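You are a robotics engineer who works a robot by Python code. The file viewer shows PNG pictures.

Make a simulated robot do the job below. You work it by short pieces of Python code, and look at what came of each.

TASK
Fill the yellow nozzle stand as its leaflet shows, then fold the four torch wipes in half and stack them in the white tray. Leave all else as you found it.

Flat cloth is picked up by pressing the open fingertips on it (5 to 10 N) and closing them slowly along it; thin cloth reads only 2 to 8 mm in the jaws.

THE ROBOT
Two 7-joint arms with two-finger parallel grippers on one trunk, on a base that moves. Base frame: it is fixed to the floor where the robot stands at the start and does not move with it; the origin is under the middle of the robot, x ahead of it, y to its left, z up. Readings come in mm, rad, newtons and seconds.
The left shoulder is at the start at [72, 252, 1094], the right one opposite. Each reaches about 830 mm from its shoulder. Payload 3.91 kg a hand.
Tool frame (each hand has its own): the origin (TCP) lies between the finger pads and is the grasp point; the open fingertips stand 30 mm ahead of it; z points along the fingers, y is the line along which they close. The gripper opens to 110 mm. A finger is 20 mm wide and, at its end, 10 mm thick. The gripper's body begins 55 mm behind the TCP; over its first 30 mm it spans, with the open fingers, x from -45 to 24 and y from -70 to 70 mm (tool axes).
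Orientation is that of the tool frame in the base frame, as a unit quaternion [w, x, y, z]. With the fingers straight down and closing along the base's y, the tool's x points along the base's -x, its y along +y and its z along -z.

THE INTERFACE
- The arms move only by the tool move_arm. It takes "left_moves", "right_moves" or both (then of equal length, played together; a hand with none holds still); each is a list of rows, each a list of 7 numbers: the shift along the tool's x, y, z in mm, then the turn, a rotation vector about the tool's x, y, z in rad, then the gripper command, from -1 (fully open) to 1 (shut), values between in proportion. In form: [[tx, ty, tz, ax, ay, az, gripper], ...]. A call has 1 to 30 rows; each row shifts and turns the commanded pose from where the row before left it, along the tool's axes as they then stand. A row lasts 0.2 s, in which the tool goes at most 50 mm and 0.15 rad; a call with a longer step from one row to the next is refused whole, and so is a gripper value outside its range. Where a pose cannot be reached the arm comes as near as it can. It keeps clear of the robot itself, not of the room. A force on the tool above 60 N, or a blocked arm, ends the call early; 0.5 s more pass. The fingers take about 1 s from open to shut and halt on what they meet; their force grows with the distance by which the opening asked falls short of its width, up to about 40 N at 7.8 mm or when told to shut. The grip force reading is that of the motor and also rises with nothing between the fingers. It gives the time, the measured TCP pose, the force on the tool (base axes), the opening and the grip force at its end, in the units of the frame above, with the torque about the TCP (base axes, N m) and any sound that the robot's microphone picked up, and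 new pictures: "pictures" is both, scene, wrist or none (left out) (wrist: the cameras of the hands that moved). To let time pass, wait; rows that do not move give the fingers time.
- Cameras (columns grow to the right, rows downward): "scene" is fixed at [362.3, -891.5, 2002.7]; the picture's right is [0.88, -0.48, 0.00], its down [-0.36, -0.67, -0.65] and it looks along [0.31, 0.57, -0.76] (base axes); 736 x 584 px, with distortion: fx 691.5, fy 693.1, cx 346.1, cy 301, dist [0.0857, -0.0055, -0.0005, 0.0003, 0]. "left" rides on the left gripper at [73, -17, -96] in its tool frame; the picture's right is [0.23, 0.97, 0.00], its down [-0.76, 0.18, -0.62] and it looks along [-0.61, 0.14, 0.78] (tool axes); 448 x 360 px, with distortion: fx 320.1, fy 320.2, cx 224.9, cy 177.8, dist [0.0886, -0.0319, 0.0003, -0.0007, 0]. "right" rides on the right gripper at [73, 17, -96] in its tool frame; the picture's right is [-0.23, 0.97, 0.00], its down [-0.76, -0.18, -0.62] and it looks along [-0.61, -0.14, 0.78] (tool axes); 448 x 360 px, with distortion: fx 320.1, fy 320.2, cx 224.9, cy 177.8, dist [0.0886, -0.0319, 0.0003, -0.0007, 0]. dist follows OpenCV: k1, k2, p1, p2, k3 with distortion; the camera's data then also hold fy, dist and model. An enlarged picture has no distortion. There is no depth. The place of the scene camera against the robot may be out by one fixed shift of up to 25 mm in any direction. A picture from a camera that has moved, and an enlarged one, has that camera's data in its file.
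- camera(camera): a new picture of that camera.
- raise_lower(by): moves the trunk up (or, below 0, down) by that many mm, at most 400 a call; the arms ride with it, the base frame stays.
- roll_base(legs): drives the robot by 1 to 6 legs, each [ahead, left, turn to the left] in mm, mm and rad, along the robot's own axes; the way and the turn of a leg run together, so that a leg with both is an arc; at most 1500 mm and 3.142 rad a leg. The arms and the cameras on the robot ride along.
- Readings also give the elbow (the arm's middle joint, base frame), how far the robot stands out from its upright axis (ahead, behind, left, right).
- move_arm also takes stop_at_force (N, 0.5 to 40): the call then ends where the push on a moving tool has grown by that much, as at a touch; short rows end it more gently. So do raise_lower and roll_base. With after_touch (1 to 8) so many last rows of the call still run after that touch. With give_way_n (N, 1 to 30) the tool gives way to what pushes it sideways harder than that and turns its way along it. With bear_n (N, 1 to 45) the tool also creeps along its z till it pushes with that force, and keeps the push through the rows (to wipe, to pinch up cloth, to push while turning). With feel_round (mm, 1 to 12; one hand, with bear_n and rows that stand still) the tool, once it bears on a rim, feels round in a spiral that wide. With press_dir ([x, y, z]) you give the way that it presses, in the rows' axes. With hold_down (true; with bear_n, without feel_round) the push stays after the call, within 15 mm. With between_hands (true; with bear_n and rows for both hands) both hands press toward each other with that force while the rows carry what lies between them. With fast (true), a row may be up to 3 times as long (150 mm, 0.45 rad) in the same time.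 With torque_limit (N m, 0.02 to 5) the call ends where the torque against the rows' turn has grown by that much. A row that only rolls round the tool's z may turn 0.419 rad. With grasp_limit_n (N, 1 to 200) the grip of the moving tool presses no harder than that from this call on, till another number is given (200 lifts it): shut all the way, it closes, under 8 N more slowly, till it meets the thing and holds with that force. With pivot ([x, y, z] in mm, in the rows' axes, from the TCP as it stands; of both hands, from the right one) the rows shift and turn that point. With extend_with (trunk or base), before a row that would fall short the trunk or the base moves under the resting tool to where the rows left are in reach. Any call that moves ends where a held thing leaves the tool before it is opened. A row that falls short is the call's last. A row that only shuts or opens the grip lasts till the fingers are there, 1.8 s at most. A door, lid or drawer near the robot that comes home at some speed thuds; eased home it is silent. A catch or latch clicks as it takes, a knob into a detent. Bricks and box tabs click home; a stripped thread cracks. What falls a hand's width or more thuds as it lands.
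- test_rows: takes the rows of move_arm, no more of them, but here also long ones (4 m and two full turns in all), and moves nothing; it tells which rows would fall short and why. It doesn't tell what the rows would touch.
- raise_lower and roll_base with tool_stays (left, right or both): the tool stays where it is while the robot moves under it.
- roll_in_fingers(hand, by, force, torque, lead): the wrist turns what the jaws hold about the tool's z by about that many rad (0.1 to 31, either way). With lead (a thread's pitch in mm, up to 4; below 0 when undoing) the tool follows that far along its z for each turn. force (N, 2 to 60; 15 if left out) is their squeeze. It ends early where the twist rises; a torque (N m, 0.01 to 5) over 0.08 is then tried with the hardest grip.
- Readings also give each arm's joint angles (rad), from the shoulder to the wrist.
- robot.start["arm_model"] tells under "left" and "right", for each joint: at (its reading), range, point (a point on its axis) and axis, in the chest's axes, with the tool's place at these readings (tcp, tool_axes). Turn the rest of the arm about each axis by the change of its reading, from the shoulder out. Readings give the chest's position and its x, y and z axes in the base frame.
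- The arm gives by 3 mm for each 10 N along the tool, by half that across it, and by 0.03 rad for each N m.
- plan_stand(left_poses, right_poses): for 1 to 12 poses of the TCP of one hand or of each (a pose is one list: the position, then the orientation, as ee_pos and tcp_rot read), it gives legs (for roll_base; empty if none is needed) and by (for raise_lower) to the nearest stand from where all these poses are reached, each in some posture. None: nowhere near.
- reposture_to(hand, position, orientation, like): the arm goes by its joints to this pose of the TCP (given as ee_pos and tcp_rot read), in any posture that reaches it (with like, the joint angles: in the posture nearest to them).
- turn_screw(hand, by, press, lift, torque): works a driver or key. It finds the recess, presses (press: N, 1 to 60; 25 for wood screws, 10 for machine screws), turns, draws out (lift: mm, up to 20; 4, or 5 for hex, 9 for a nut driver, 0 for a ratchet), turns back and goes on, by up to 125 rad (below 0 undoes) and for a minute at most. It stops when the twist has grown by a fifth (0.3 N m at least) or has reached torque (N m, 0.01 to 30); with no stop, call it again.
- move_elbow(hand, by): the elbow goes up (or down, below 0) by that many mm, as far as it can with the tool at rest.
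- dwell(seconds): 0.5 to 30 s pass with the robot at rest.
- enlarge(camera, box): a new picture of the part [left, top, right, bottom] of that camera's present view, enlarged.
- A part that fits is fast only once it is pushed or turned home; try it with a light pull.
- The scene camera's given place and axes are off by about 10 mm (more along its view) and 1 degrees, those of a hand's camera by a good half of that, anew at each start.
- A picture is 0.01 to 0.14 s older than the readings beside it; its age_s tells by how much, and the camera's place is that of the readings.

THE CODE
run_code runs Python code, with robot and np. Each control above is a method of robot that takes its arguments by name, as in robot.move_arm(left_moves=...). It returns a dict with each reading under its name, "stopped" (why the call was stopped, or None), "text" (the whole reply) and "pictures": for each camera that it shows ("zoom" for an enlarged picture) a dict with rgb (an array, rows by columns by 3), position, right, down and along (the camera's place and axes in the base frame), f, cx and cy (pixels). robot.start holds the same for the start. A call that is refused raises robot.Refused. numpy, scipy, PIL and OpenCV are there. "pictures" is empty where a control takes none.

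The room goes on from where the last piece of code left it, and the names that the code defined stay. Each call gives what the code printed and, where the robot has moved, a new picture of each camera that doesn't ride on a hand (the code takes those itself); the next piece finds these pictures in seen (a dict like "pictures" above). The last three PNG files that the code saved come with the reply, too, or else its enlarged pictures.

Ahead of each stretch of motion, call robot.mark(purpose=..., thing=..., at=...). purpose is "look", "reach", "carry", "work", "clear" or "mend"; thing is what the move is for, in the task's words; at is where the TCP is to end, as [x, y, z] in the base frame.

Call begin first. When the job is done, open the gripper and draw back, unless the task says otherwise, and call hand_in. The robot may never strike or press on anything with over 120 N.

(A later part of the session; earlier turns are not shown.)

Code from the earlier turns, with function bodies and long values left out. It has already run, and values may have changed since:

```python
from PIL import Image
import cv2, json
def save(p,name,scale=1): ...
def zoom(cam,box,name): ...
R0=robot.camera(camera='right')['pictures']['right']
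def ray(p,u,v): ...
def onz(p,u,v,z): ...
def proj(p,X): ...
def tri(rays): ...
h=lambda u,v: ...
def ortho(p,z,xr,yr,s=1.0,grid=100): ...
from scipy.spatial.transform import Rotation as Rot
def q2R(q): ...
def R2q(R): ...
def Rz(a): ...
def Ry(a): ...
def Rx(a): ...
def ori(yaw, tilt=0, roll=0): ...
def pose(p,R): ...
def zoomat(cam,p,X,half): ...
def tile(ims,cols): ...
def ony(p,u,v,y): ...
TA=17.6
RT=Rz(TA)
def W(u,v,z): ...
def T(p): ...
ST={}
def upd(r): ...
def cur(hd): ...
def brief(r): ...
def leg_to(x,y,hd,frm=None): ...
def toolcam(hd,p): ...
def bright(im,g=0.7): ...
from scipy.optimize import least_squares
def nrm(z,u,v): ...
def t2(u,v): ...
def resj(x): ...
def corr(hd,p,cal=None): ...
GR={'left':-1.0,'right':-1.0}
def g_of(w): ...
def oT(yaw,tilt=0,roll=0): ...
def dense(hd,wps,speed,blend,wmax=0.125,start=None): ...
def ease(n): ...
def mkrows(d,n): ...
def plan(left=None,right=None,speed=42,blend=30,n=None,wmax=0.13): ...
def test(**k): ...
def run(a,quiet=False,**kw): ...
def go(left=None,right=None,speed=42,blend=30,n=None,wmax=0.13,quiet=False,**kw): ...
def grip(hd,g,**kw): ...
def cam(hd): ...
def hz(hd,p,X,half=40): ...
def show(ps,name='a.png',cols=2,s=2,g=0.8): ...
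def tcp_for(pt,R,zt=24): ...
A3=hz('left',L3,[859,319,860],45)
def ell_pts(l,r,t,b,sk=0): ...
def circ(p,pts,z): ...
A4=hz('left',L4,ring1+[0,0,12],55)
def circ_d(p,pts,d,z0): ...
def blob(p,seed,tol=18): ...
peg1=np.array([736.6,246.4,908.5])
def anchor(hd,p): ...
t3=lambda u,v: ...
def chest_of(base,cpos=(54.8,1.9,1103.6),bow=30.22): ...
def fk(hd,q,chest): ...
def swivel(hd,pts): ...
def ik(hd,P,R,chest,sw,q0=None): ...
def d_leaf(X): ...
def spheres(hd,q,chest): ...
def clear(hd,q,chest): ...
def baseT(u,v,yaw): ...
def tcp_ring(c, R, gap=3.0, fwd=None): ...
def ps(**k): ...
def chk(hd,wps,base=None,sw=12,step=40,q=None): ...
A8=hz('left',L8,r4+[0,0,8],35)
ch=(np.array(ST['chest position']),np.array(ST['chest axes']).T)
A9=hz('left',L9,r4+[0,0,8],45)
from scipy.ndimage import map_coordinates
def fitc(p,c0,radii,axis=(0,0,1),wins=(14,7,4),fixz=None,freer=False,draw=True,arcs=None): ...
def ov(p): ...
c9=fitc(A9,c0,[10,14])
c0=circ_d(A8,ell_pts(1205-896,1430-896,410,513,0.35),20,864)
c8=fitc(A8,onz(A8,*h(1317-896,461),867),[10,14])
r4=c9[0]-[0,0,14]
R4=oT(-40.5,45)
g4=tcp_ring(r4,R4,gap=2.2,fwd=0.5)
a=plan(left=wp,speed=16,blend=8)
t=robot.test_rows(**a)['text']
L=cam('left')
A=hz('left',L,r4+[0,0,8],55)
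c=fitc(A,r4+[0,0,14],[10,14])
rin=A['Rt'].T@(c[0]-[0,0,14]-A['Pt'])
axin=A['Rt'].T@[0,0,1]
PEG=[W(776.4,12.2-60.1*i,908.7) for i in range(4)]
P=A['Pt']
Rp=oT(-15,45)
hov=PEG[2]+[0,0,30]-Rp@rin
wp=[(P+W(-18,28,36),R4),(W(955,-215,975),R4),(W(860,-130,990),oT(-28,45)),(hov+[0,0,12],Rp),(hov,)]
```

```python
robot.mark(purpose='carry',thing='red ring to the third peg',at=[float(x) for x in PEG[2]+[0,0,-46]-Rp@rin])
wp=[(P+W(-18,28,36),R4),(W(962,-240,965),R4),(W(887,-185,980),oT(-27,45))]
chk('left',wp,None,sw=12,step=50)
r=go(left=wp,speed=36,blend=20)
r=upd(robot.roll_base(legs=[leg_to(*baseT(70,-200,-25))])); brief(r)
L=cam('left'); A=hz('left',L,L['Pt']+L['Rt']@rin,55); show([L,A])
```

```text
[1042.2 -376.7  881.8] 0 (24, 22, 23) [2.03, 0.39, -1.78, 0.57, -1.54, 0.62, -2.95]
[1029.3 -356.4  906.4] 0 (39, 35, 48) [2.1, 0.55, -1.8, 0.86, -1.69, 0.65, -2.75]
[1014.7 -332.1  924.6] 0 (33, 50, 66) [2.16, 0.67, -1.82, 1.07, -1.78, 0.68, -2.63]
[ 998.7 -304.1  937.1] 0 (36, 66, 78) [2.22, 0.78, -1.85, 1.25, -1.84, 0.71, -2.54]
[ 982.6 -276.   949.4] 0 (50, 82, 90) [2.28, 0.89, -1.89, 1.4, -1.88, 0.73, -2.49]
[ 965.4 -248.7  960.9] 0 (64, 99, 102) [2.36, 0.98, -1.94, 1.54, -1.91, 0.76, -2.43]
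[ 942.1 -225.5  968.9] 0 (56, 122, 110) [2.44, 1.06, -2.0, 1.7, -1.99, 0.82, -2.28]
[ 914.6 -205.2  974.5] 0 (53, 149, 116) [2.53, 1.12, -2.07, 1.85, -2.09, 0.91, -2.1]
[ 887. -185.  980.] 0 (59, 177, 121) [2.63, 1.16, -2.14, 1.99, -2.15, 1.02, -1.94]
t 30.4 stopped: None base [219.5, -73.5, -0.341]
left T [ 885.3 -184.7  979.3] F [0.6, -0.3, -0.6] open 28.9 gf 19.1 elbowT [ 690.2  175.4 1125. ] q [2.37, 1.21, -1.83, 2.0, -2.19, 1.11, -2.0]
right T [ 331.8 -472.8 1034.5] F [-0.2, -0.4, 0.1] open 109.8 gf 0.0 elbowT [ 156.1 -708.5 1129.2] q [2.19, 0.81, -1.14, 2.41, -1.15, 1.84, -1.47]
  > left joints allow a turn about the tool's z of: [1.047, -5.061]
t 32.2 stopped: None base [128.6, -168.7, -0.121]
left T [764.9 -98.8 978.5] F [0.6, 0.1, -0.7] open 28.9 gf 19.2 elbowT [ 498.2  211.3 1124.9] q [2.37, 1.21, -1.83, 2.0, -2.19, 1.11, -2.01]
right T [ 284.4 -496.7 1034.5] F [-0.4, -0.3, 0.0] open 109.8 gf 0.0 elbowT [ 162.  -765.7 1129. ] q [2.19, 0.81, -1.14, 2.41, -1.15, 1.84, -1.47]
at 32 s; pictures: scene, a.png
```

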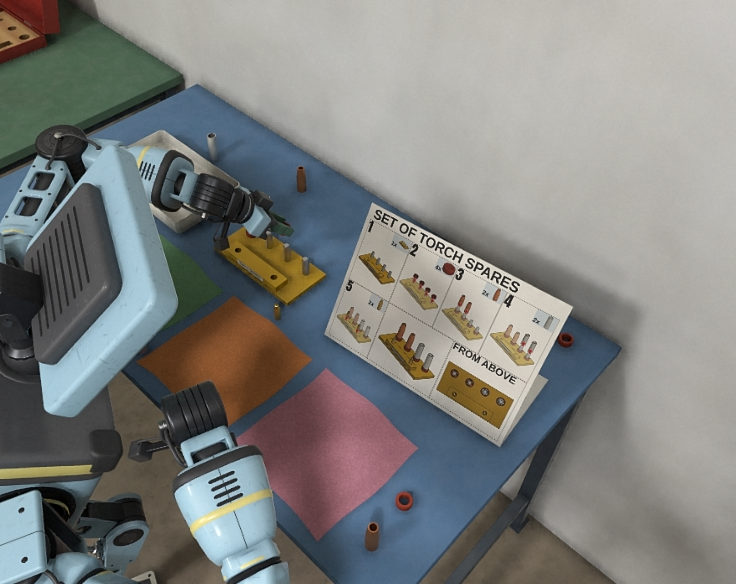

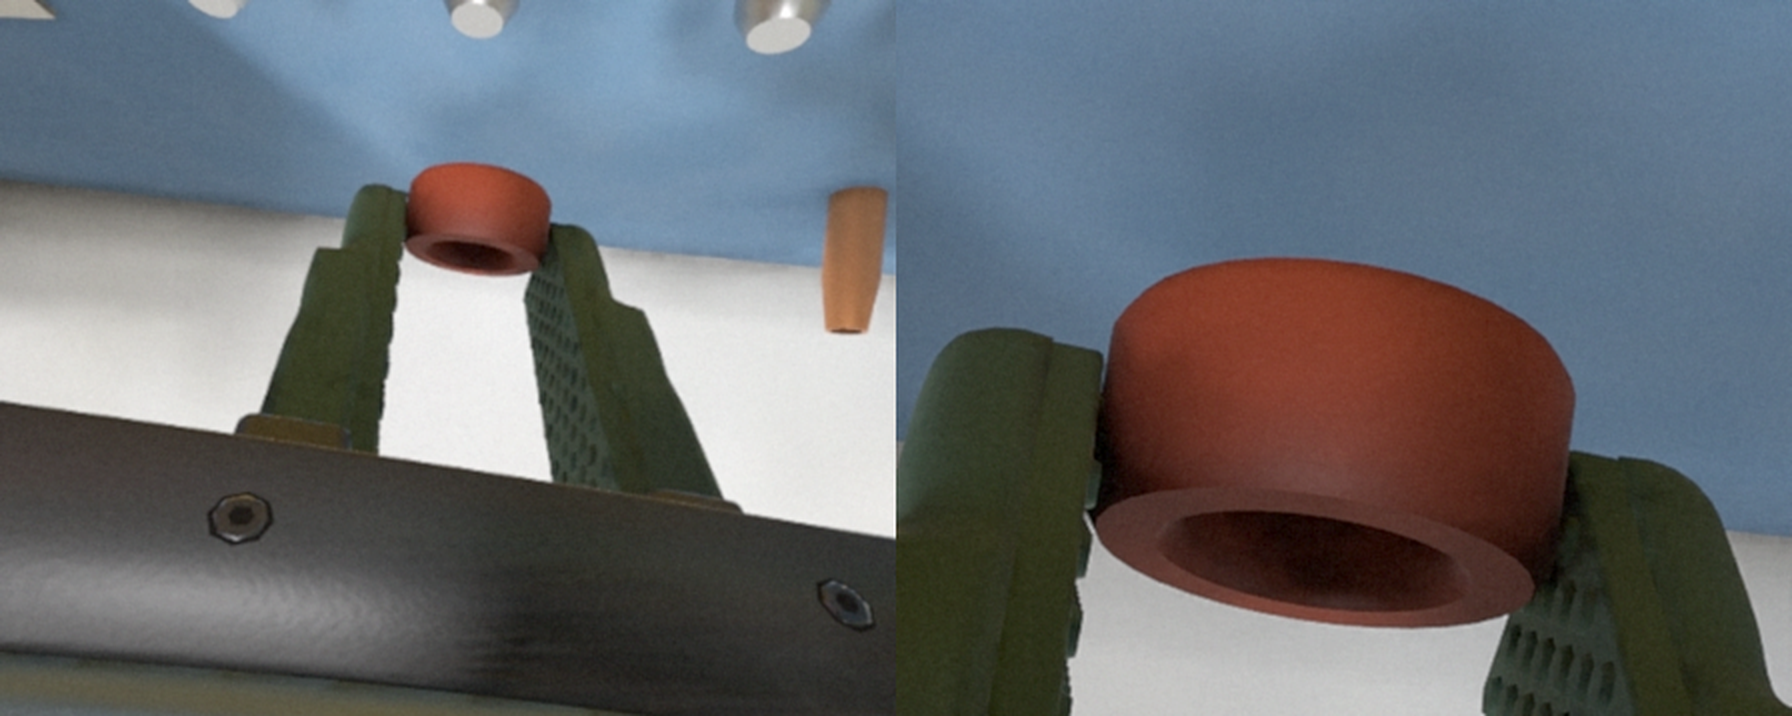

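```python
np.set_printoptions(precision=2,suppress=True)
def fit_axis(p,c0,radii,ax0,hinge,rng=6):
    best=[]
    for a in np.arange(-rng,rng+.1,1.0):
        ax=Rot.from_rotvec(np.radians(a)*np.asarray(hinge)).apply(ax0); c,n=fitc(p,c0,radii,axis=ax,draw=False,wins=(8,4,3)); best.append((n,a,c,ax))
    n=np.array([b[0] for b in best]); w=np.clip(n-0.85*n.max(),0,None); a=float((w*[b[1] for b in best]).sum()/w.sum())
    ax=Rot.from_rotvec(np.radians(a)*np.asarray(hinge)).apply(ax0); c,k=fitc(p,c0,radii,axis=ax,wins=(8,4,3)); return c,ax,a,k
c,ax,a,k=fit_axis(A,A['Pt']+A['Rt']@(rin+14*axin),[10,14],A['Rt']@axin,A['Rt'][:,1]); print(c,T(ax),a,k, A['Rt'].T@(c-14*ax-A['Pt']),rin)
pz=[];tops=[]
for uv in((779,35),(477,19)):
    X=onz(L,*h(*uv),908.7); z=hz('left',L,X,30); cc=fitc(z,X,[5.52]); pz.append(z); tops.append(cc[0]); print(T(X),T(cc[0]),cc[1])
print(np.linalg.norm(tops[0]-tops[1]))
np.set_printoptions(precision=1,suppress=True)
show([ov(A)]+[ov(z) for z in pz])
```

```text
[776.5  137.96 960.39] [-0. -0.  1.] 0.0 127 [10.8  -0.07 34.29] [11.14 -0.32 33.49]
[780.27 -48.78 908.7 ] [779.08 -49.32 909.82] 71
[ 781.11 -109.82  908.7 ] [ 779.97 -109.46  910.02] 71
60.15147182923896
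at 32 s; pictures: a.png
```

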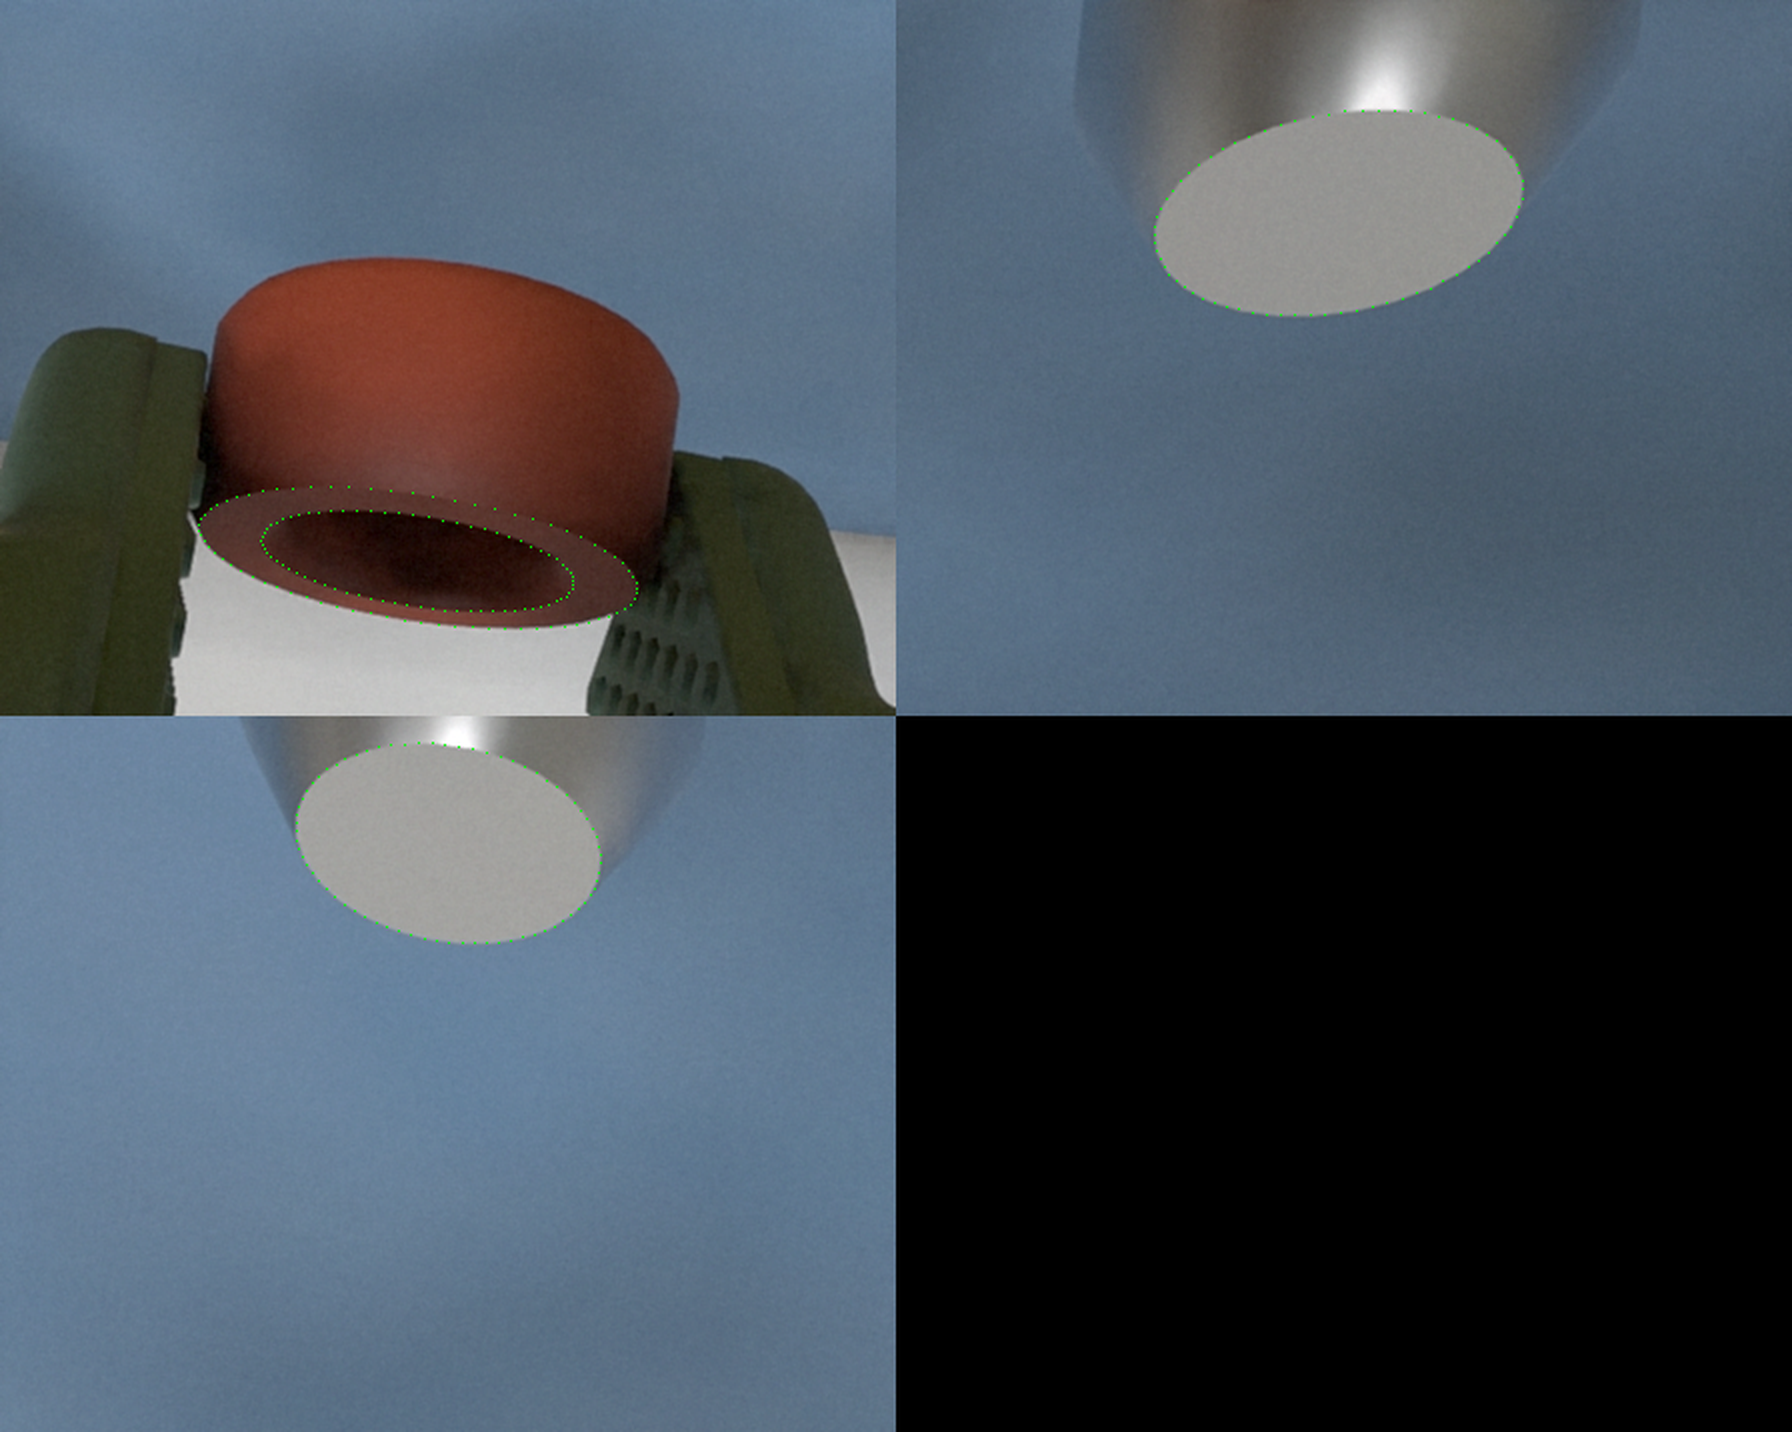

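```python
rin=A['Rt'].T@(c-14*ax-A['Pt']); anchor('left',A)
pg=fitc(pz[1],tops[1],[5.5])[0]
def insert(hd,top,rin,Rc,depth,above=5,force=6,speed=18,via=None):
    wp=([(via,Rc)] if via is not None else [])+[(top+[0,0,above]-Rc@rin,Rc)]
    go(**{hd:wp},speed=speed,blend=10,quiet=True)
    p=cam(hd); anchor(hd,p); print('off at mouth',T(p['Pt']+p['Rt']@rin-top))
    tg=top-[0,0,depth+3]-Rc@rin; dz=cur(hd)[0][2]-tg[2]; n=int(np.ceil(dz/5))
    P0,R0=cur(hd); rows=[];Pp,Rr=P0,R0
    for i in range(1,n+1):
        q=np.array([tg[0],tg[1],P0[2]-dz*i/n]); rows.append([float(x) for x in list(Rr.T@(q-Pp))+list(Rot.from_matrix(Rr.T@Rc).as_rotvec())+[GR[hd]]]); Pp,Rr=q,Rc
    r=run({hd+'_moves':rows},stop_at_force=force)
    p=cam(hd); anchor(hd,p); print('ended at',T(p['Pt']+p['Rt']@rin-top),'wanted',-depth); return p
L=insert('left',pg,rin,A['Rt'],46,via=pg+[0,0,18]-A['Rt']@rin)
show([L,hz('left',L,L['Pt']+L['Rt']@rin+[0,0,15],70)])
```

```text
off at mouth [-1.2 -0.8  5.6]
t 35.7 stopped: None base [128.3, -169.1, -0.121]
left T [ 762.8 -105.4  896.3] F [0.6, 0.5, 3.5] open 28.9 gf 19.5 elbowT [ 505.7  201.4 1098. ] q [2.18, 1.18, -1.87, 1.98, -2.41, 1.0, -1.85]
right T [ 282.6 -497.8 1034.8] F [-0.2, -0.2, 0.0] open 109.8 gf 0.1 elbowT [ 162.  -765.7 1129. ] q [2.19, 0.81, -1.14, 2.41, -1.15, 1.84, -1.47]
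  > left joints allow a turn about the tool's z of: [1.396, -5.061]
ended at [  0.4  -0.9 -46.4] wanted -46
at 36 s; pictures: scene, a.png
```

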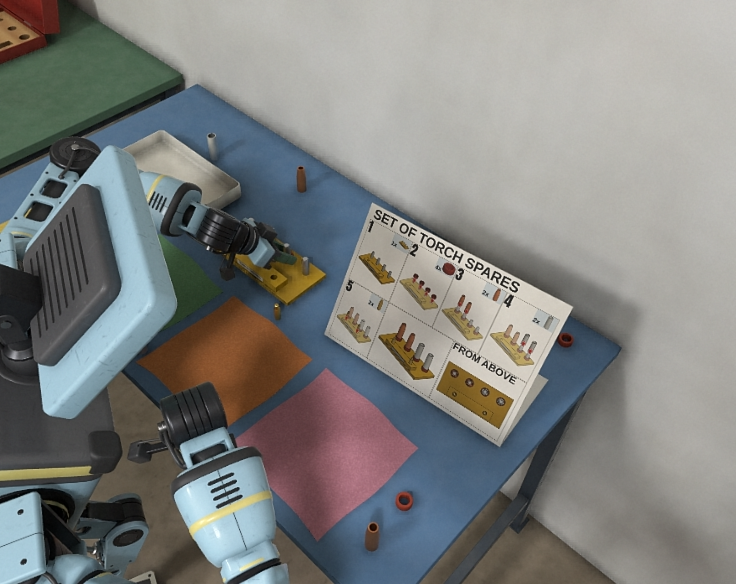

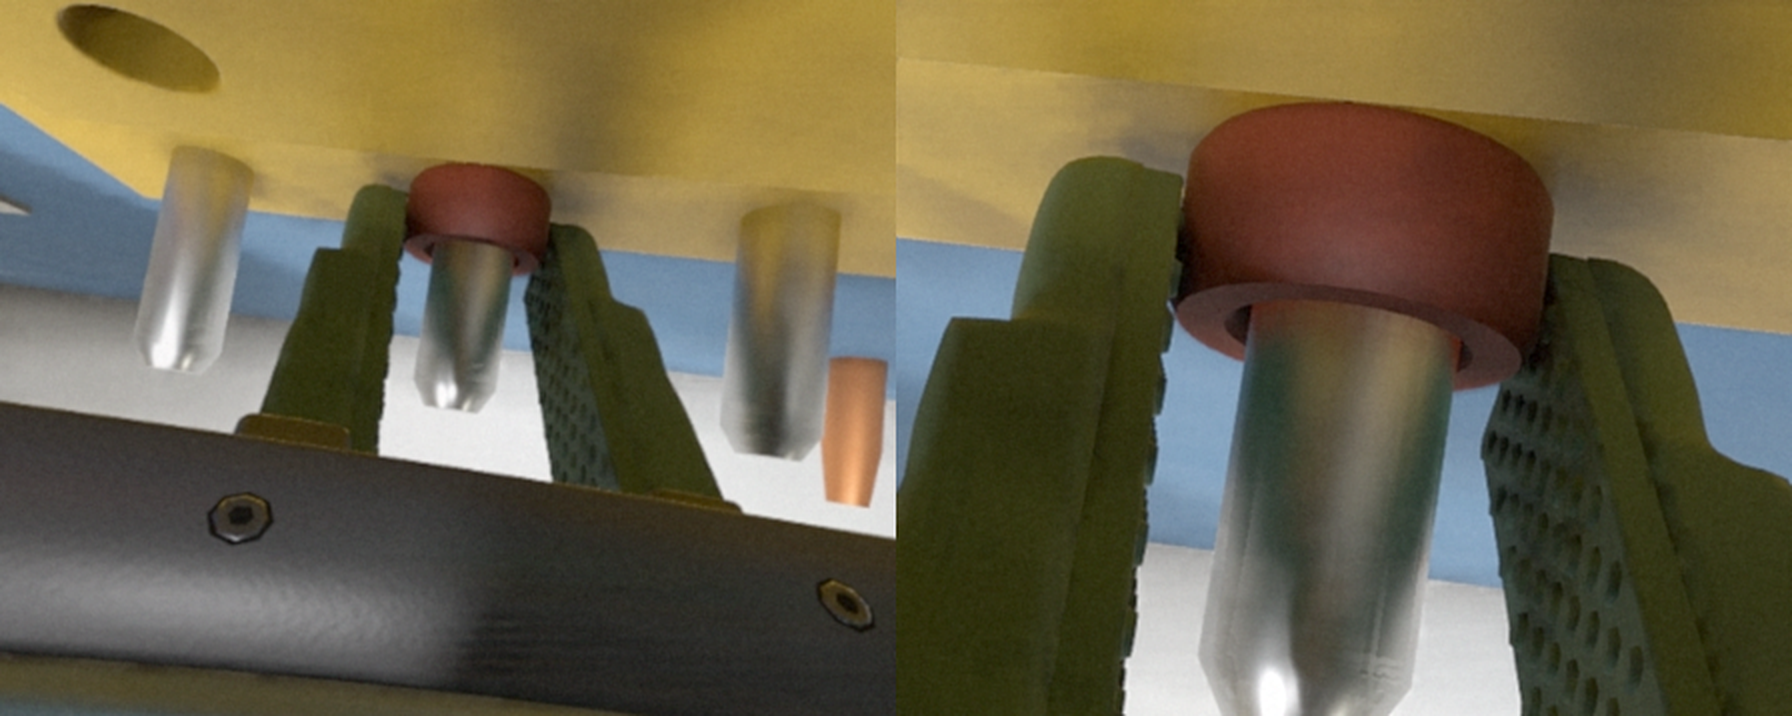

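```python
def RB(x,y,z,base=None):
    b=ST['robot x, y, heading'] if base is None else base
    return np.array([b[0],b[1],0])+Rz(np.degrees(b[2]))@np.array([x,y,z],float)
def oB(yaw,tilt=0,base=None):
    b=ST['robot x, y, heading'] if base is None else base
    return ori(np.degrees(b[2])+yaw,tilt)
P,Rc=cur('left')
wp=[(P+W(-15,4,72),Rc),(RB(400,135,1010),oB(-10,0),g_of(70))]
test(left=wp)
robot.mark(purpose='clear',thing='red ring on the third peg',at=[float(x) for x in wp[-1][0]])
grip('left',g_of(46),quiet=True)
r=go(left=wp,blend=20)
Rr=cam('right'); show([Rr,cam('left')])
Image.fromarray(ortho(Rr,0,(-200,1700),(-1900,0),0.45,200)).save('b.png')
```

```text
11 rows: every row is in reach
t 39.4 stopped: None base [128.3, -169.1, -0.121]
left T [ 492.2 -243.  1008.4] F [0.1, -0.3, -0.2] open 70.3 gf 0.1 elbowT [ 555.9   58.7 1189.9] q [2.46, 0.68, -1.63, 2.13, -1.24, 1.57, -1.87]
right T [ 283.  -497.8 1034.6] F [-0.3, -0.3, -0.1] open 109.8 gf 0.1 elbowT [ 161.2 -765.6 1129. ] q [2.19, 0.81, -1.14, 2.41, -1.15, 1.84, -1.47]
  > left joints allow a turn about the tool's z of: [1.222, -5.061]
at 39 s; pictures: scene, a.png, b.png
```

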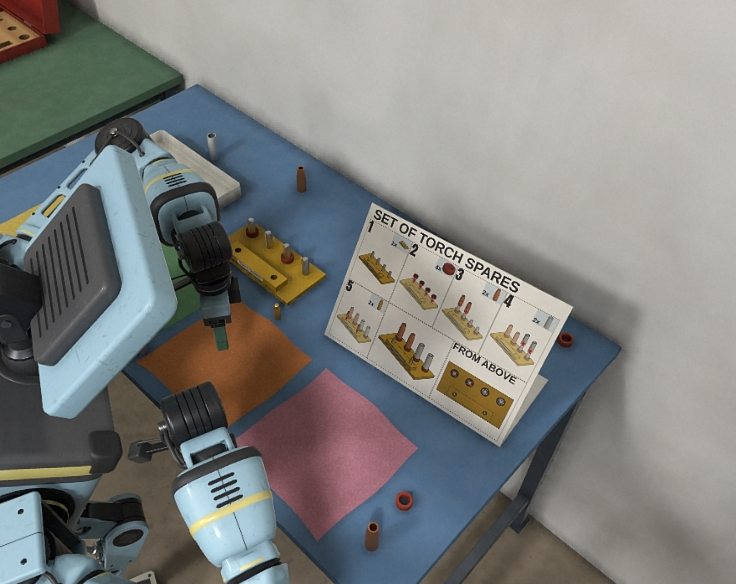

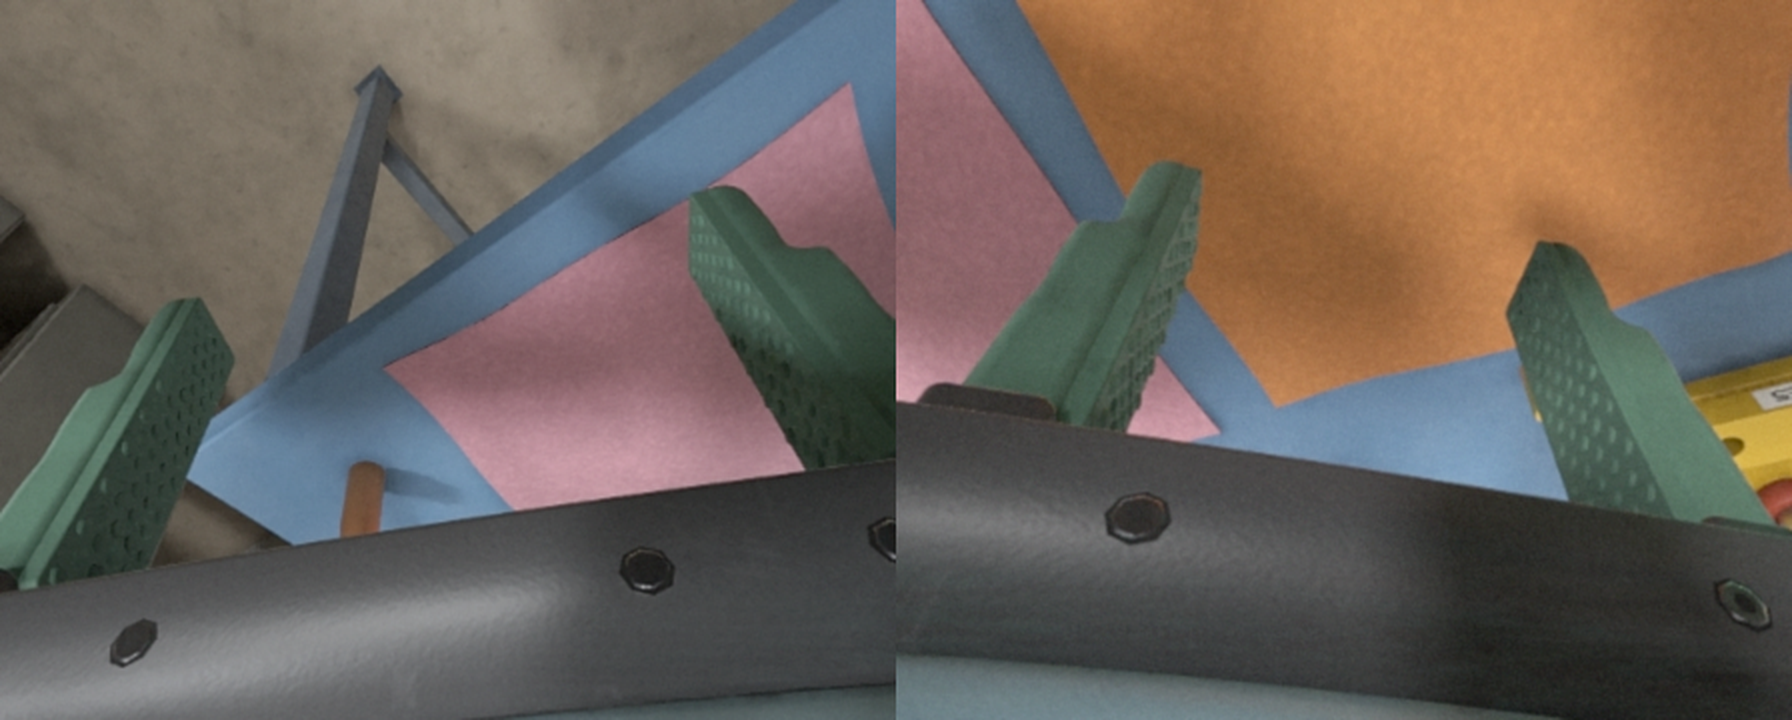

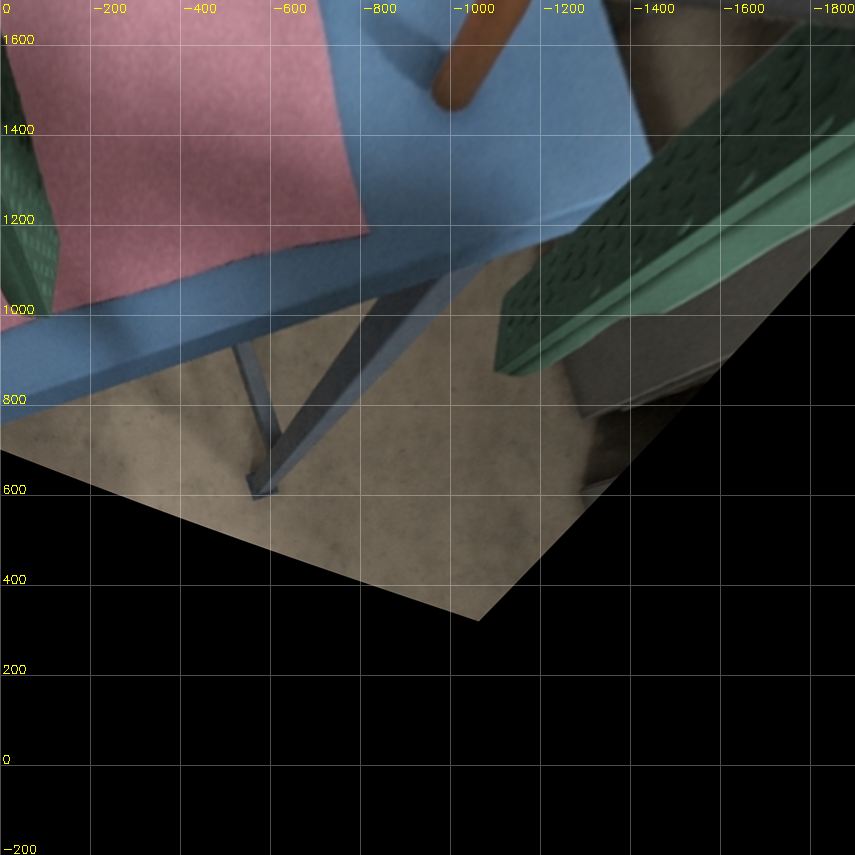

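```python
z1=corr('right',robot.enlarge(camera='right',box=[0,80,150,200])['pictures']['zoom']); z2=corr('right',robot.enlarge(camera='right',box=[0,170,160,298])['pictures']['zoom'])
show([z1,z2],g=0.55)
for n,uv in dict(c=(85,285),c2=(140,323),d=(25,215),d2=(0,195),leg=(378,85)).items(): print(n,T(onz(Rr,*h(*uv),0)))
for n,uv in dict(top=(0,385),d3=(0,245)).items(): print(n,[T(onz(Rr,*h(*uv),z)) for z in (0,150,300)])
print('corner',T(onz(Rr,*h(192,478),850)),'cu2',T(onz(Rr,*h(366,465),850)))
print(T(onz(R0,*h(0,325),0)),T(onz(R0,*h(85,392),0)))
```

```text
c [  347.5 -1465.2     0. ]
c2 [  470.5 -1460.8     0. ]
d [  194.7 -1413.4     0. ]
d2 [  147.4 -1411.      0. ]
leg [ 413.3 -736.3    0. ]
top [array([  390.3, -1846.1,     0. ]), array([  367.7, -1660.6,   150. ]), array([  345.2, -1475.1,   300. ])]
d3 [array([  201.1, -1508.6,     0. ]), array([  203.7, -1367.9,   150. ]), array([  206.2, -1227.2,   300. ])]
corner [ 378.3 -777.9  850. ] cu2 [ 439.2 -682.2  850. ]
[  413.7 -1456.5     0. ] [  630.9 -1464.1     0. ]
at 39 s; pictures: a.png
```

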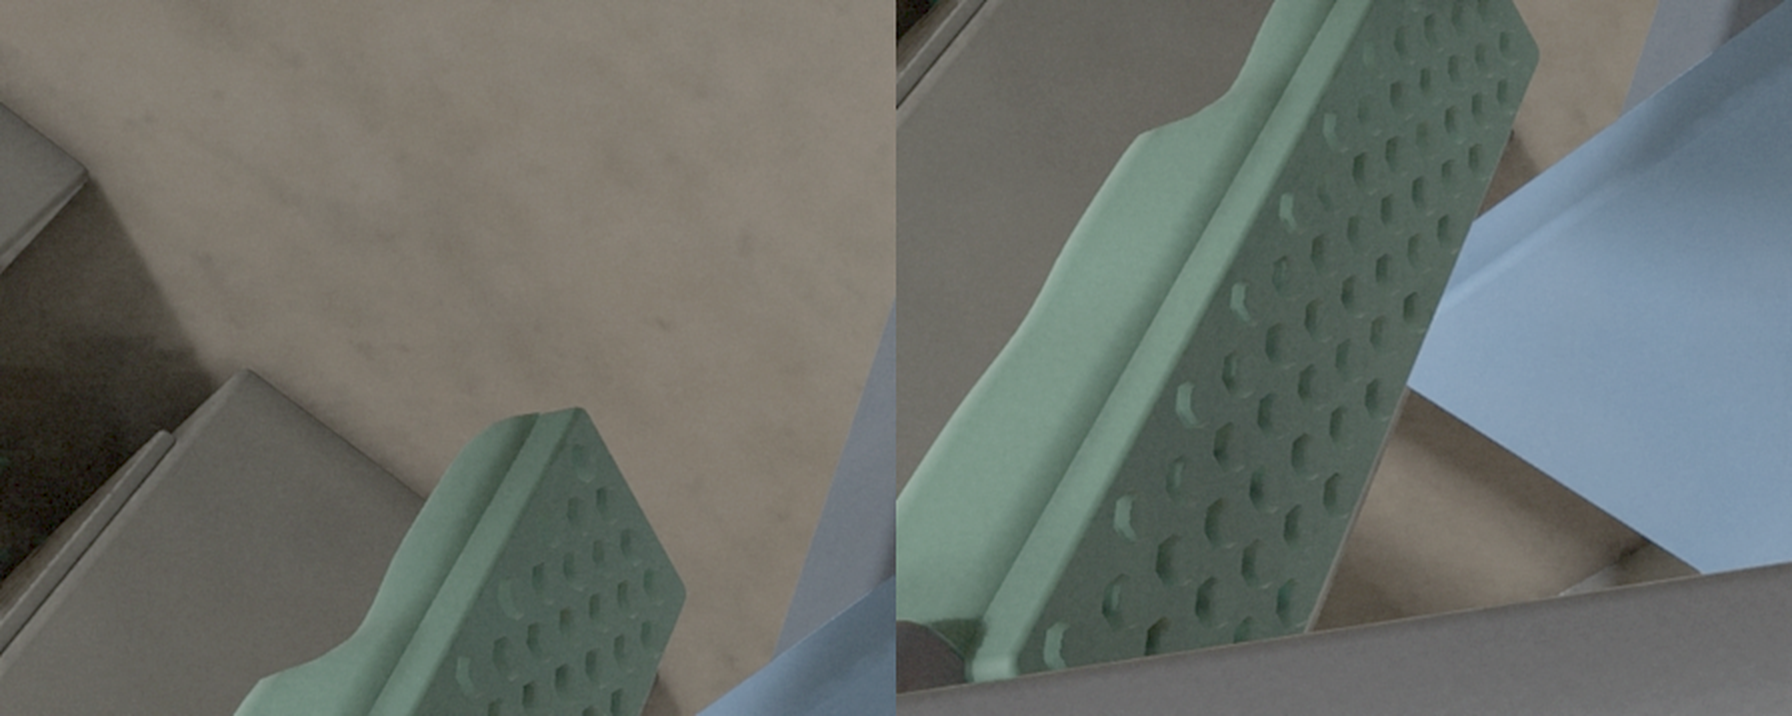

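```python
def path_poses(legs,frm):
    x,y,hh=frm; out=[]
    for a,l,t in legs:
        for i in range(20):
            hm=hh+t/40; x+=(a*np.cos(hm)-l*np.sin(hm))/20; y+=(a*np.sin(hm)+l*np.cos(hm))/20; hh+=t/20; out.append((x,y,hh))
    return out
def legs_via(vs):
    f=tuple(ST['robot x, y, heading']); o=[]
    for v in vs: b=baseT(*v); o.append(leg_to(*b,frm=f)); f=b
    return o
def boxd(P,u0,u1,v0,v1): return np.hypot(np.maximum(np.maximum(u0-P[:,0],P[:,0]-u1),0),np.maximum(np.maximum(v0-P[:,1],P[:,1]-v1),0))
def drive_check(legs):
    b0=ST['robot x, y, heading']; torso=np.array([[110,0,0],[90,150,0],[90,-150,0],[-300,180,0],[-300,-180,0],[-100,230,0],[-100,-230,0]]); knee=np.array([[190,170,0],[190,-170,0],[190,0,0]]); sh=np.array([[-60,330,0],[-60,-330,0],[180,330,0],[180,-330,0]])
    m=dict(table=1e9,leg=1e9,cab=1e9,leaf=1e9,wall=1e9,green=1e9)
    for b in path_poses(legs,b0):
        f=lambda X:(np.array([b[0],b[1],0])+X@Rz(np.degrees(b[2])).T)@RT
        c=chest_of(b); Cs=[spheres(hd,ST[hd+'_joint angles'],c) for hd in('left','right')]; C=np.concatenate([a for a,_ in Cs]); rr=np.concatenate([a for _,a in Cs])
        A_=np.concatenate([f(torso),f(knee),f(sh),C@RT]); ra=np.r_[np.zeros(14),rr]
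        m['table']=min(m['table'],boxd(f(torso),345,1100,-790,620).min())
        m['leg']=min(m['leg'],boxd(f(np.r_[knee,torso]),385,1100,-765,-710).min(),boxd(f(np.r_[knee,torso]),375,1100,545,600).min())
        m['cab']=min(m['cab'],(boxd(A_,340,1100,-3000,-1460)-ra).min(),(boxd(A_,-2000,200,-3000,-1410)-ra).min())
        m['leaf']=min(m['leaf'],(d_leaf(C)-rr).min()); m['wall']=min(m['wall'],(1097-A_[:,0]-ra).min())
    return {k:round(v) for k,v in m.items() if v<1e8}
lg=legs_via([(30,-760,35),(220,-980,55)]); print(np.round(lg,2),drive_check(lg))
r2=W(1019,-684,850); t2p=W(1030,-620,850); r3=W(530,-672,850)
bR=baseT(220,-980,55); c=chest_of(bR)
for yaw,t in((45,20),(45,30),(60,20),(60,30),(75,25)):
    R=oT(yaw,t); o=[]
    for sw in(-10,15):
        q,e=ik('right',tcp_ring(r2,R),R,c,sw); q2,e2=ik('right',tcp_ring(t2p,R)+[0,0,25],R,c,sw,q); o.append((round(e),clear('right',q,c),round(q[3],2),round(q[6],2),'tip',round(e2),clear('right',q2,c)))
    print(yaw,t,o)
for yaw in(30,45,55):
    R=oT(yaw,0); q,e=ik('left',tcp_ring(r3,R),R,c,10); print(yaw,round(e),np.round(q,2),clear('left',q,c))
```

```text
[[ -96.3 -579.7    1. ]
 [ -21.3 -291.4    0.3]] {'table': 116, 'leg': 82, 'cab': 81, 'leaf': 225, 'wall': 239}
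45 20 [(0, (35, 28, 39), np.float64(0.91), np.float64(-2.87), 'tip', 13, (-19, 29, 64)), (0, (35, 28, 39), np.float64(0.91), np.float64(-2.85), 'tip', 13, (-20, 29, 64))]
45 30 [(0, (32, 39, 36), np.float64(1.16), np.float64(-2.72), 'tip', 0, (4, 28, 61)), (0, (32, 39, 36), np.float64(1.16), np.float64(-2.65), 'tip', 0, (1, 28, 61))]
60 20 [(32, (26, 41, 39), np.float64(1.09), np.float64(-2.95), 'tip', 50, (-5, 46, 63)), (32, (26, 41, 39), np.float64(1.09), np.float64(-2.95), 'tip', 50, (-5, 46, 62))]
60 30 [(16, (45, 36, 36), np.float64(1.18), np.float64(-2.95), 'tip', 30, (10, 37, 60)), (16, (45, 36, 36), np.float64(1.18), np.float64(-2.95), 'tip', 30, (10, 37, 60))]
75 25 [(76, (23, 64, 33), np.float64(1.33), np.float64(-2.95), 'tip', 89, (-14, 64, 57)), (76, (23, 64, 33), np.float64(1.33), np.float64(-2.95), 'tip', 89, (-14, 64, 57))]
30 0 [ 2.2  0.  -1.7  1.6 -1.5  1.4 -2. ] (170, 502, 40)
45 0 [ 2.2  0.  -1.7  1.6 -1.5  1.4 -1.7] (161, 494, 40)
55 0 [ 2.2  0.  -1.7  1.6 -1.5  1.4 -1.6] (157, 489, 40)
at 39 s; pictures: none, as the robot has not moved
```

```python
R2=oT(45,33); g2=tcp_ring(r2,R2)
robot.mark(purpose='reach',thing='red ring at the far right corner',at=[float(x) for x in g2])
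r=upd(robot.roll_base(legs=lg)); brief(r); print(T([*r['robot x, y, heading'][:2],0]),np.degrees(r['robot x, y, heading'][2])-TA)
Lq=cam('left'); Rq=cam('right'); show([Lq,Rq])
```

```text
t 48.1 stopped: None base [506.8, -873.1, 1.258]
left T [ 334.4 -581.6 1008.6] F [0.2, -0.1, 0.1] open 70.3 gf 0.1 elbowT [  49.4 -462.6 1190. ] q [2.46, 0.69, -1.63, 2.13, -1.24, 1.57, -1.87]
right T [ 546.7 -834.1 1034.5] F [0.4, -0.3, 0.1] open 109.8 gf 0.0 elbowT [  787.6 -1003.1  1129.1] q [2.19, 0.81, -1.14, 2.41, -1.15, 1.84, -1.47]
  > cut short: leg 1
[ 219.1 -985.5    0. ] 54.478090627457554
at 48 s; pictures: scene, a.png
```

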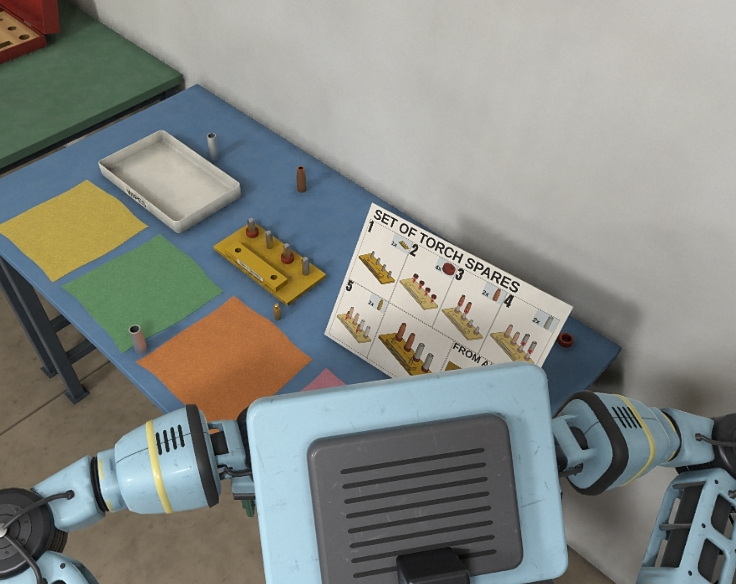

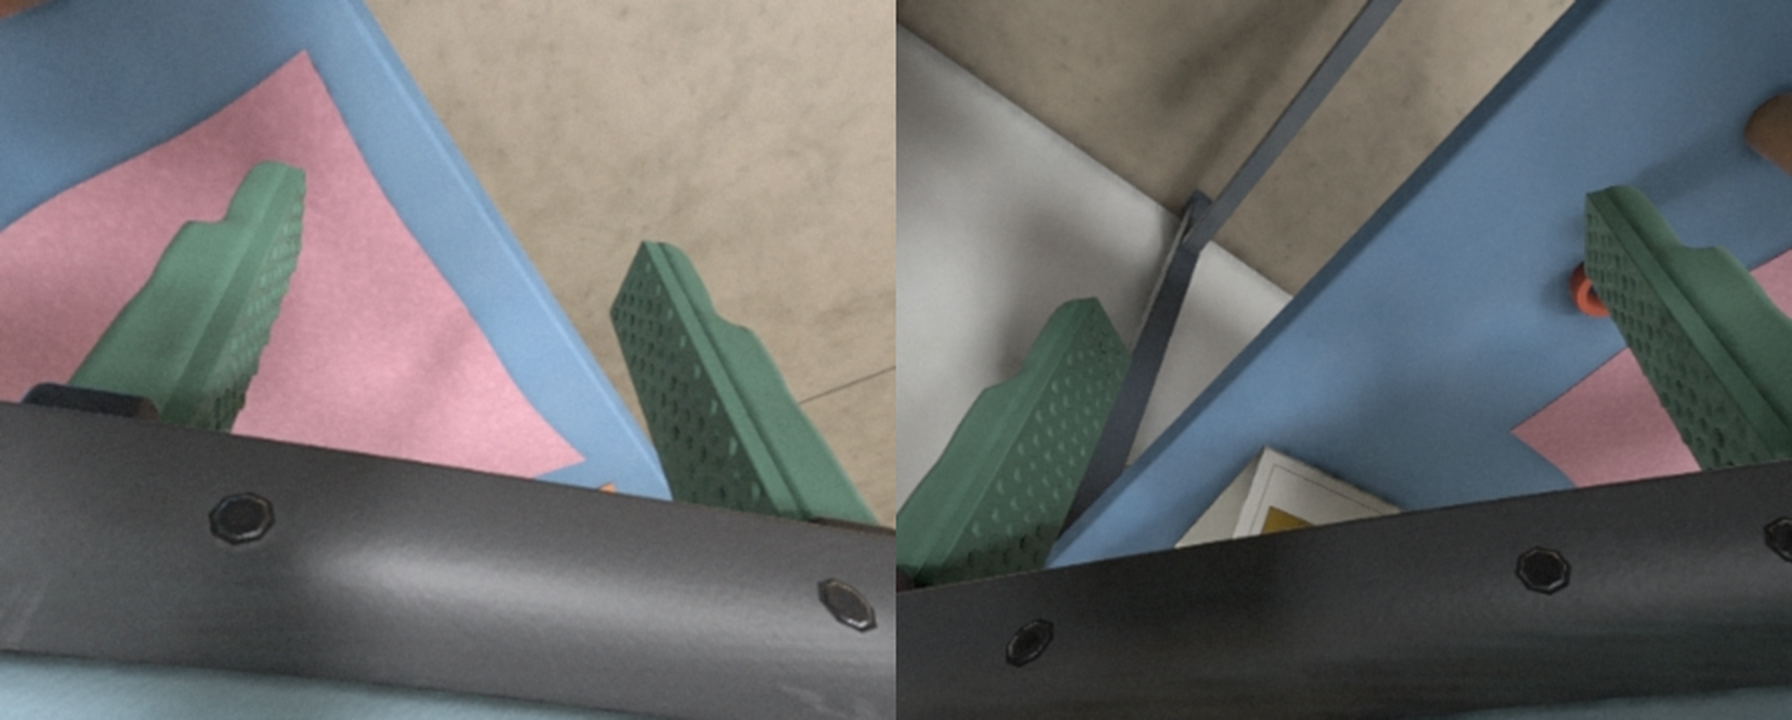

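```python
S3=robot.camera(camera='scene')['pictures']['scene']
S3z=[robot.enlarge(camera='scene',box=b)['pictures']['zoom'] for b in([0,115,250,313],[40,220,320,440])]
print('leaflet corner',T(onz(Rq,*h(370,447),852)),'ring3',T(onz(Rq,*h(1603-896,296),864)),'cu2',T(onz(Rq,*h(1775-896,130),850)))
ch=(np.array(ST['chest position']),np.array(ST['chest axes']).T)
R3=oT(45,0); g3=tcp_ring(r3,R3)
wr=[(W(760,-860,1010),oT(48,15)),(g2+W(-50,-55,65),R2,g_of(62))]
wl=[(W(440,-640,1005),None),(g3+[0,0,75],R3,g_of(58))]
chk('right',wr+[(g2,)],None,sw=0,step=50); test(left=wl+[(g3,)],right=wr+[(g2,)])
```

```text
leaflet corner [ 741.1 -724.5  852. ] ring3 [ 533.7 -672.2  864. ] cu2 [ 439.9 -679.3  850. ]
[ 546.7 -834.1 1034.5] 0 (249, 240, 186) [2.41, 0.86, -1.37, 2.41, -1.12, 1.69, -1.54]
[ 614.8 -842.4 1026.7] 0 (198, 236, 184) [2.5, 1.08, -1.53, 2.4, -1.24, 1.67, -1.76]
[ 683.  -850.7 1018.8] 0 (155, 244, 175) [2.66, 1.25, -1.76, 2.35, -1.37, 1.62, -1.98]
[ 750.7 -856.8 1010.5] 0 (126, 254, 166) [2.86, 1.35, -2.05, 2.25, -1.49, 1.54, -2.16]
[ 810.7 -831.5  994.4] 0 (89, 229, 149) [2.66, 1.35, -1.94, 2.1, -1.64, 1.45, -2.27]
[ 868.9 -798.9  976.5] 0 (44, 176, 130) [2.4, 1.3, -1.76, 1.92, -1.76, 1.33, -2.35]
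[ 927.2 -766.2  958.7] 0 (18, 123, 111) [2.22, 1.22, -1.64, 1.71, -1.85, 1.2, -2.44]
[ 975.5 -731.   928.9] 0 (35, 78, 80) [2.08, 1.1, -1.56, 1.47, -1.9, 1.08, -2.52]
[1010.5 -692.5  883.4] 0 (33, 43, 35) [1.97, 0.93, -1.52, 1.16, -1.88, 0.97, -2.65]
15 rows: every row is in reach
at 48 s; pictures: scene, 169_zoom.png, 170_zoom.png
```

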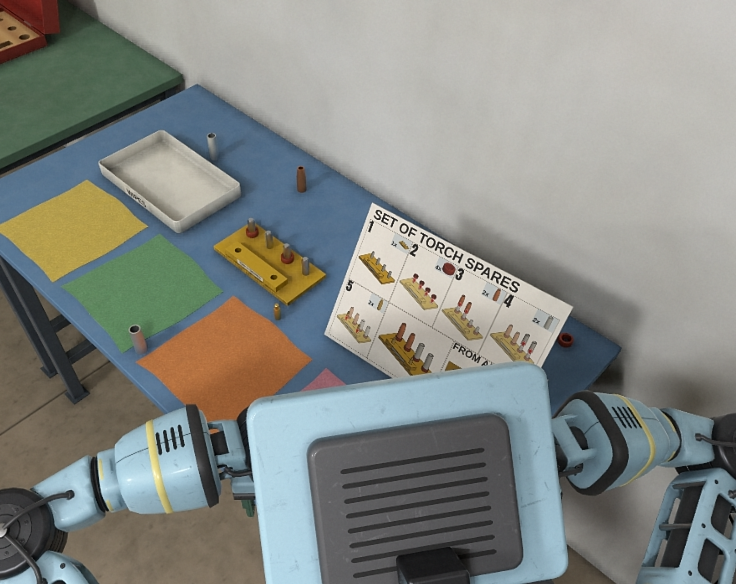

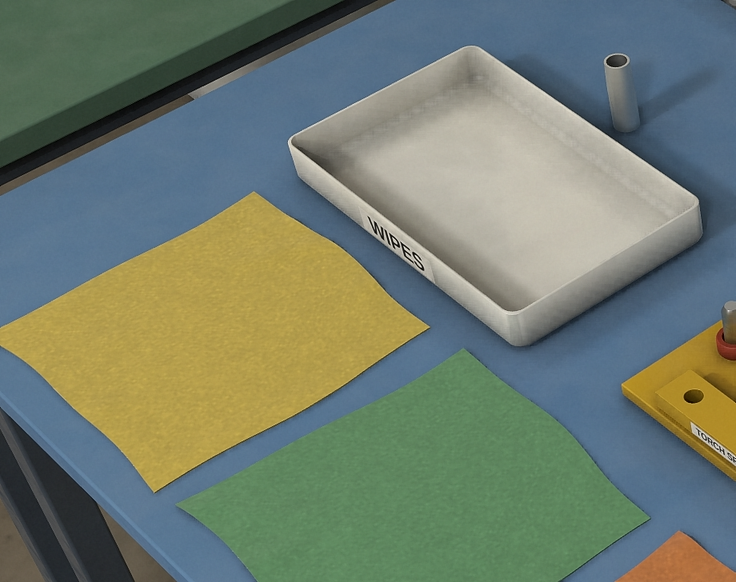

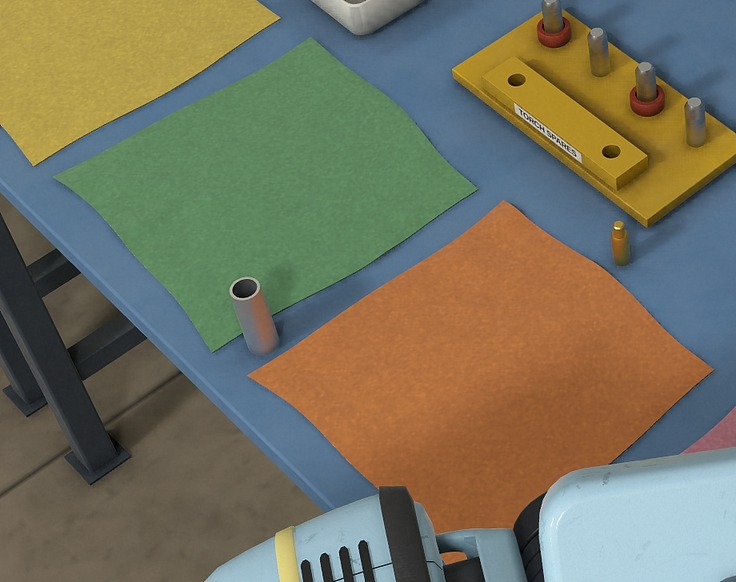

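```python
LF=[W(695,-306,850),W(741,-725,850),W(852,-290,1105)]
r2=W(1027,-682,850); g2=tcp_ring(r2,R2); r3=W(533.7,-672.2,850); g3=tcp_ring(r3,R3)
wr=[(W(790,-885,1000),oT(48,18)),(W(935,-815,960),R2),(g2+W(-28,-45,48),R2,g_of(62))]
wl=[(W(440,-640,1005),None),(g3+[0,0,60],R3,g_of(58))]
chk('right',wr+[(g2,)],None,sw=0,step=40)
robot.mark(purpose='reach',thing='the two red rings at the right end',at=[float(x) for x in g2])
r=go(left=wl,right=wr,speed=40)
Lq=cam('left'); Rq=cam('right'); Al=hz('left',Lq,r3+[0,0,8],42); Ar=hz('right',Rq,r2+[0,0,8],42); show([Lq,Rq,Al,Ar])
print(clear('right',ST['right_joint angles'],ch))
```

```text
[ 546.7 -834.1 1034.5] 0 (258, 240, 186) [2.41, 0.86, -1.37, 2.41, -1.12, 1.69, -1.54]
[ 603.8 -846.1 1026.4] 0 (217, 235, 183) [2.49, 1.06, -1.51, 2.43, -1.22, 1.68, -1.73]
[ 661.  -858.  1018.3] 0 (181, 243, 175) [2.64, 1.23, -1.72, 2.4, -1.33, 1.63, -1.92]
[ 718.1 -870.  1010.2] 0 (156, 256, 166) [2.91, 1.36, -2.07, 2.35, -1.44, 1.56, -2.1]
[ 775.1 -880.8 1001.9] 0 (145, 262, 157) [2.92, 1.48, -2.11, 2.26, -1.57, 1.55, -2.26]
[ 828.2 -866.6  989.5] 0 (126, 214, 144) [2.92, 1.47, -2.19, 2.14, -1.68, 1.42, -2.36]
[ 879.7 -841.7  975.2] 0 (90, 168, 128) [2.67, 1.43, -2.03, 2.0, -1.78, 1.27, -2.41]
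[ 929.4 -814.8  960.8] 0 (64, 123, 112) [2.31, 1.37, -1.73, 1.83, -1.86, 1.16, -2.46]
[ 965.  -772.   944.6] 0 (44, 88, 96) [2.14, 1.23, -1.6, 1.61, -1.88, 1.1, -2.51]
[ 995. -728.  922.] 0 (38, 58, 73) [2.06, 1.07, -1.55, 1.37, -1.87, 1.05, -2.59]
[1018.5 -690.5  883.4] 0 (31, 35, 35) [1.97, 0.91, -1.52, 1.11, -1.86, 0.97, -2.69]
t 51.7 stopped: None base [506.9, -873.1, 1.258]
left T [ 533.  -672.4  942.9] F [0.2, -0.1, 0.0] open 57.4 gf 0.1 elbowT [ 260.4 -531.6 1162. ] q [2.31, 0.02, -1.69, 1.57, -1.35, 1.46, -1.78]
right T [ 990.8 -735.8  931.6] F [-1.0, 0.5, -0.7] open 62.3 gf 0.0 elbowT [  795.5 -1090.7  1065. ] q [1.89, 1.08, -1.27, 1.41, -1.96, 1.16, -2.62]
  > left joints allow a turn about the tool's z of: [1.222, -5.061]
  > right joints allow a turn about the tool's z of: [5.76, -0.349]
(43, 62, 82)
at 52 s; pictures: scene, a.png
```

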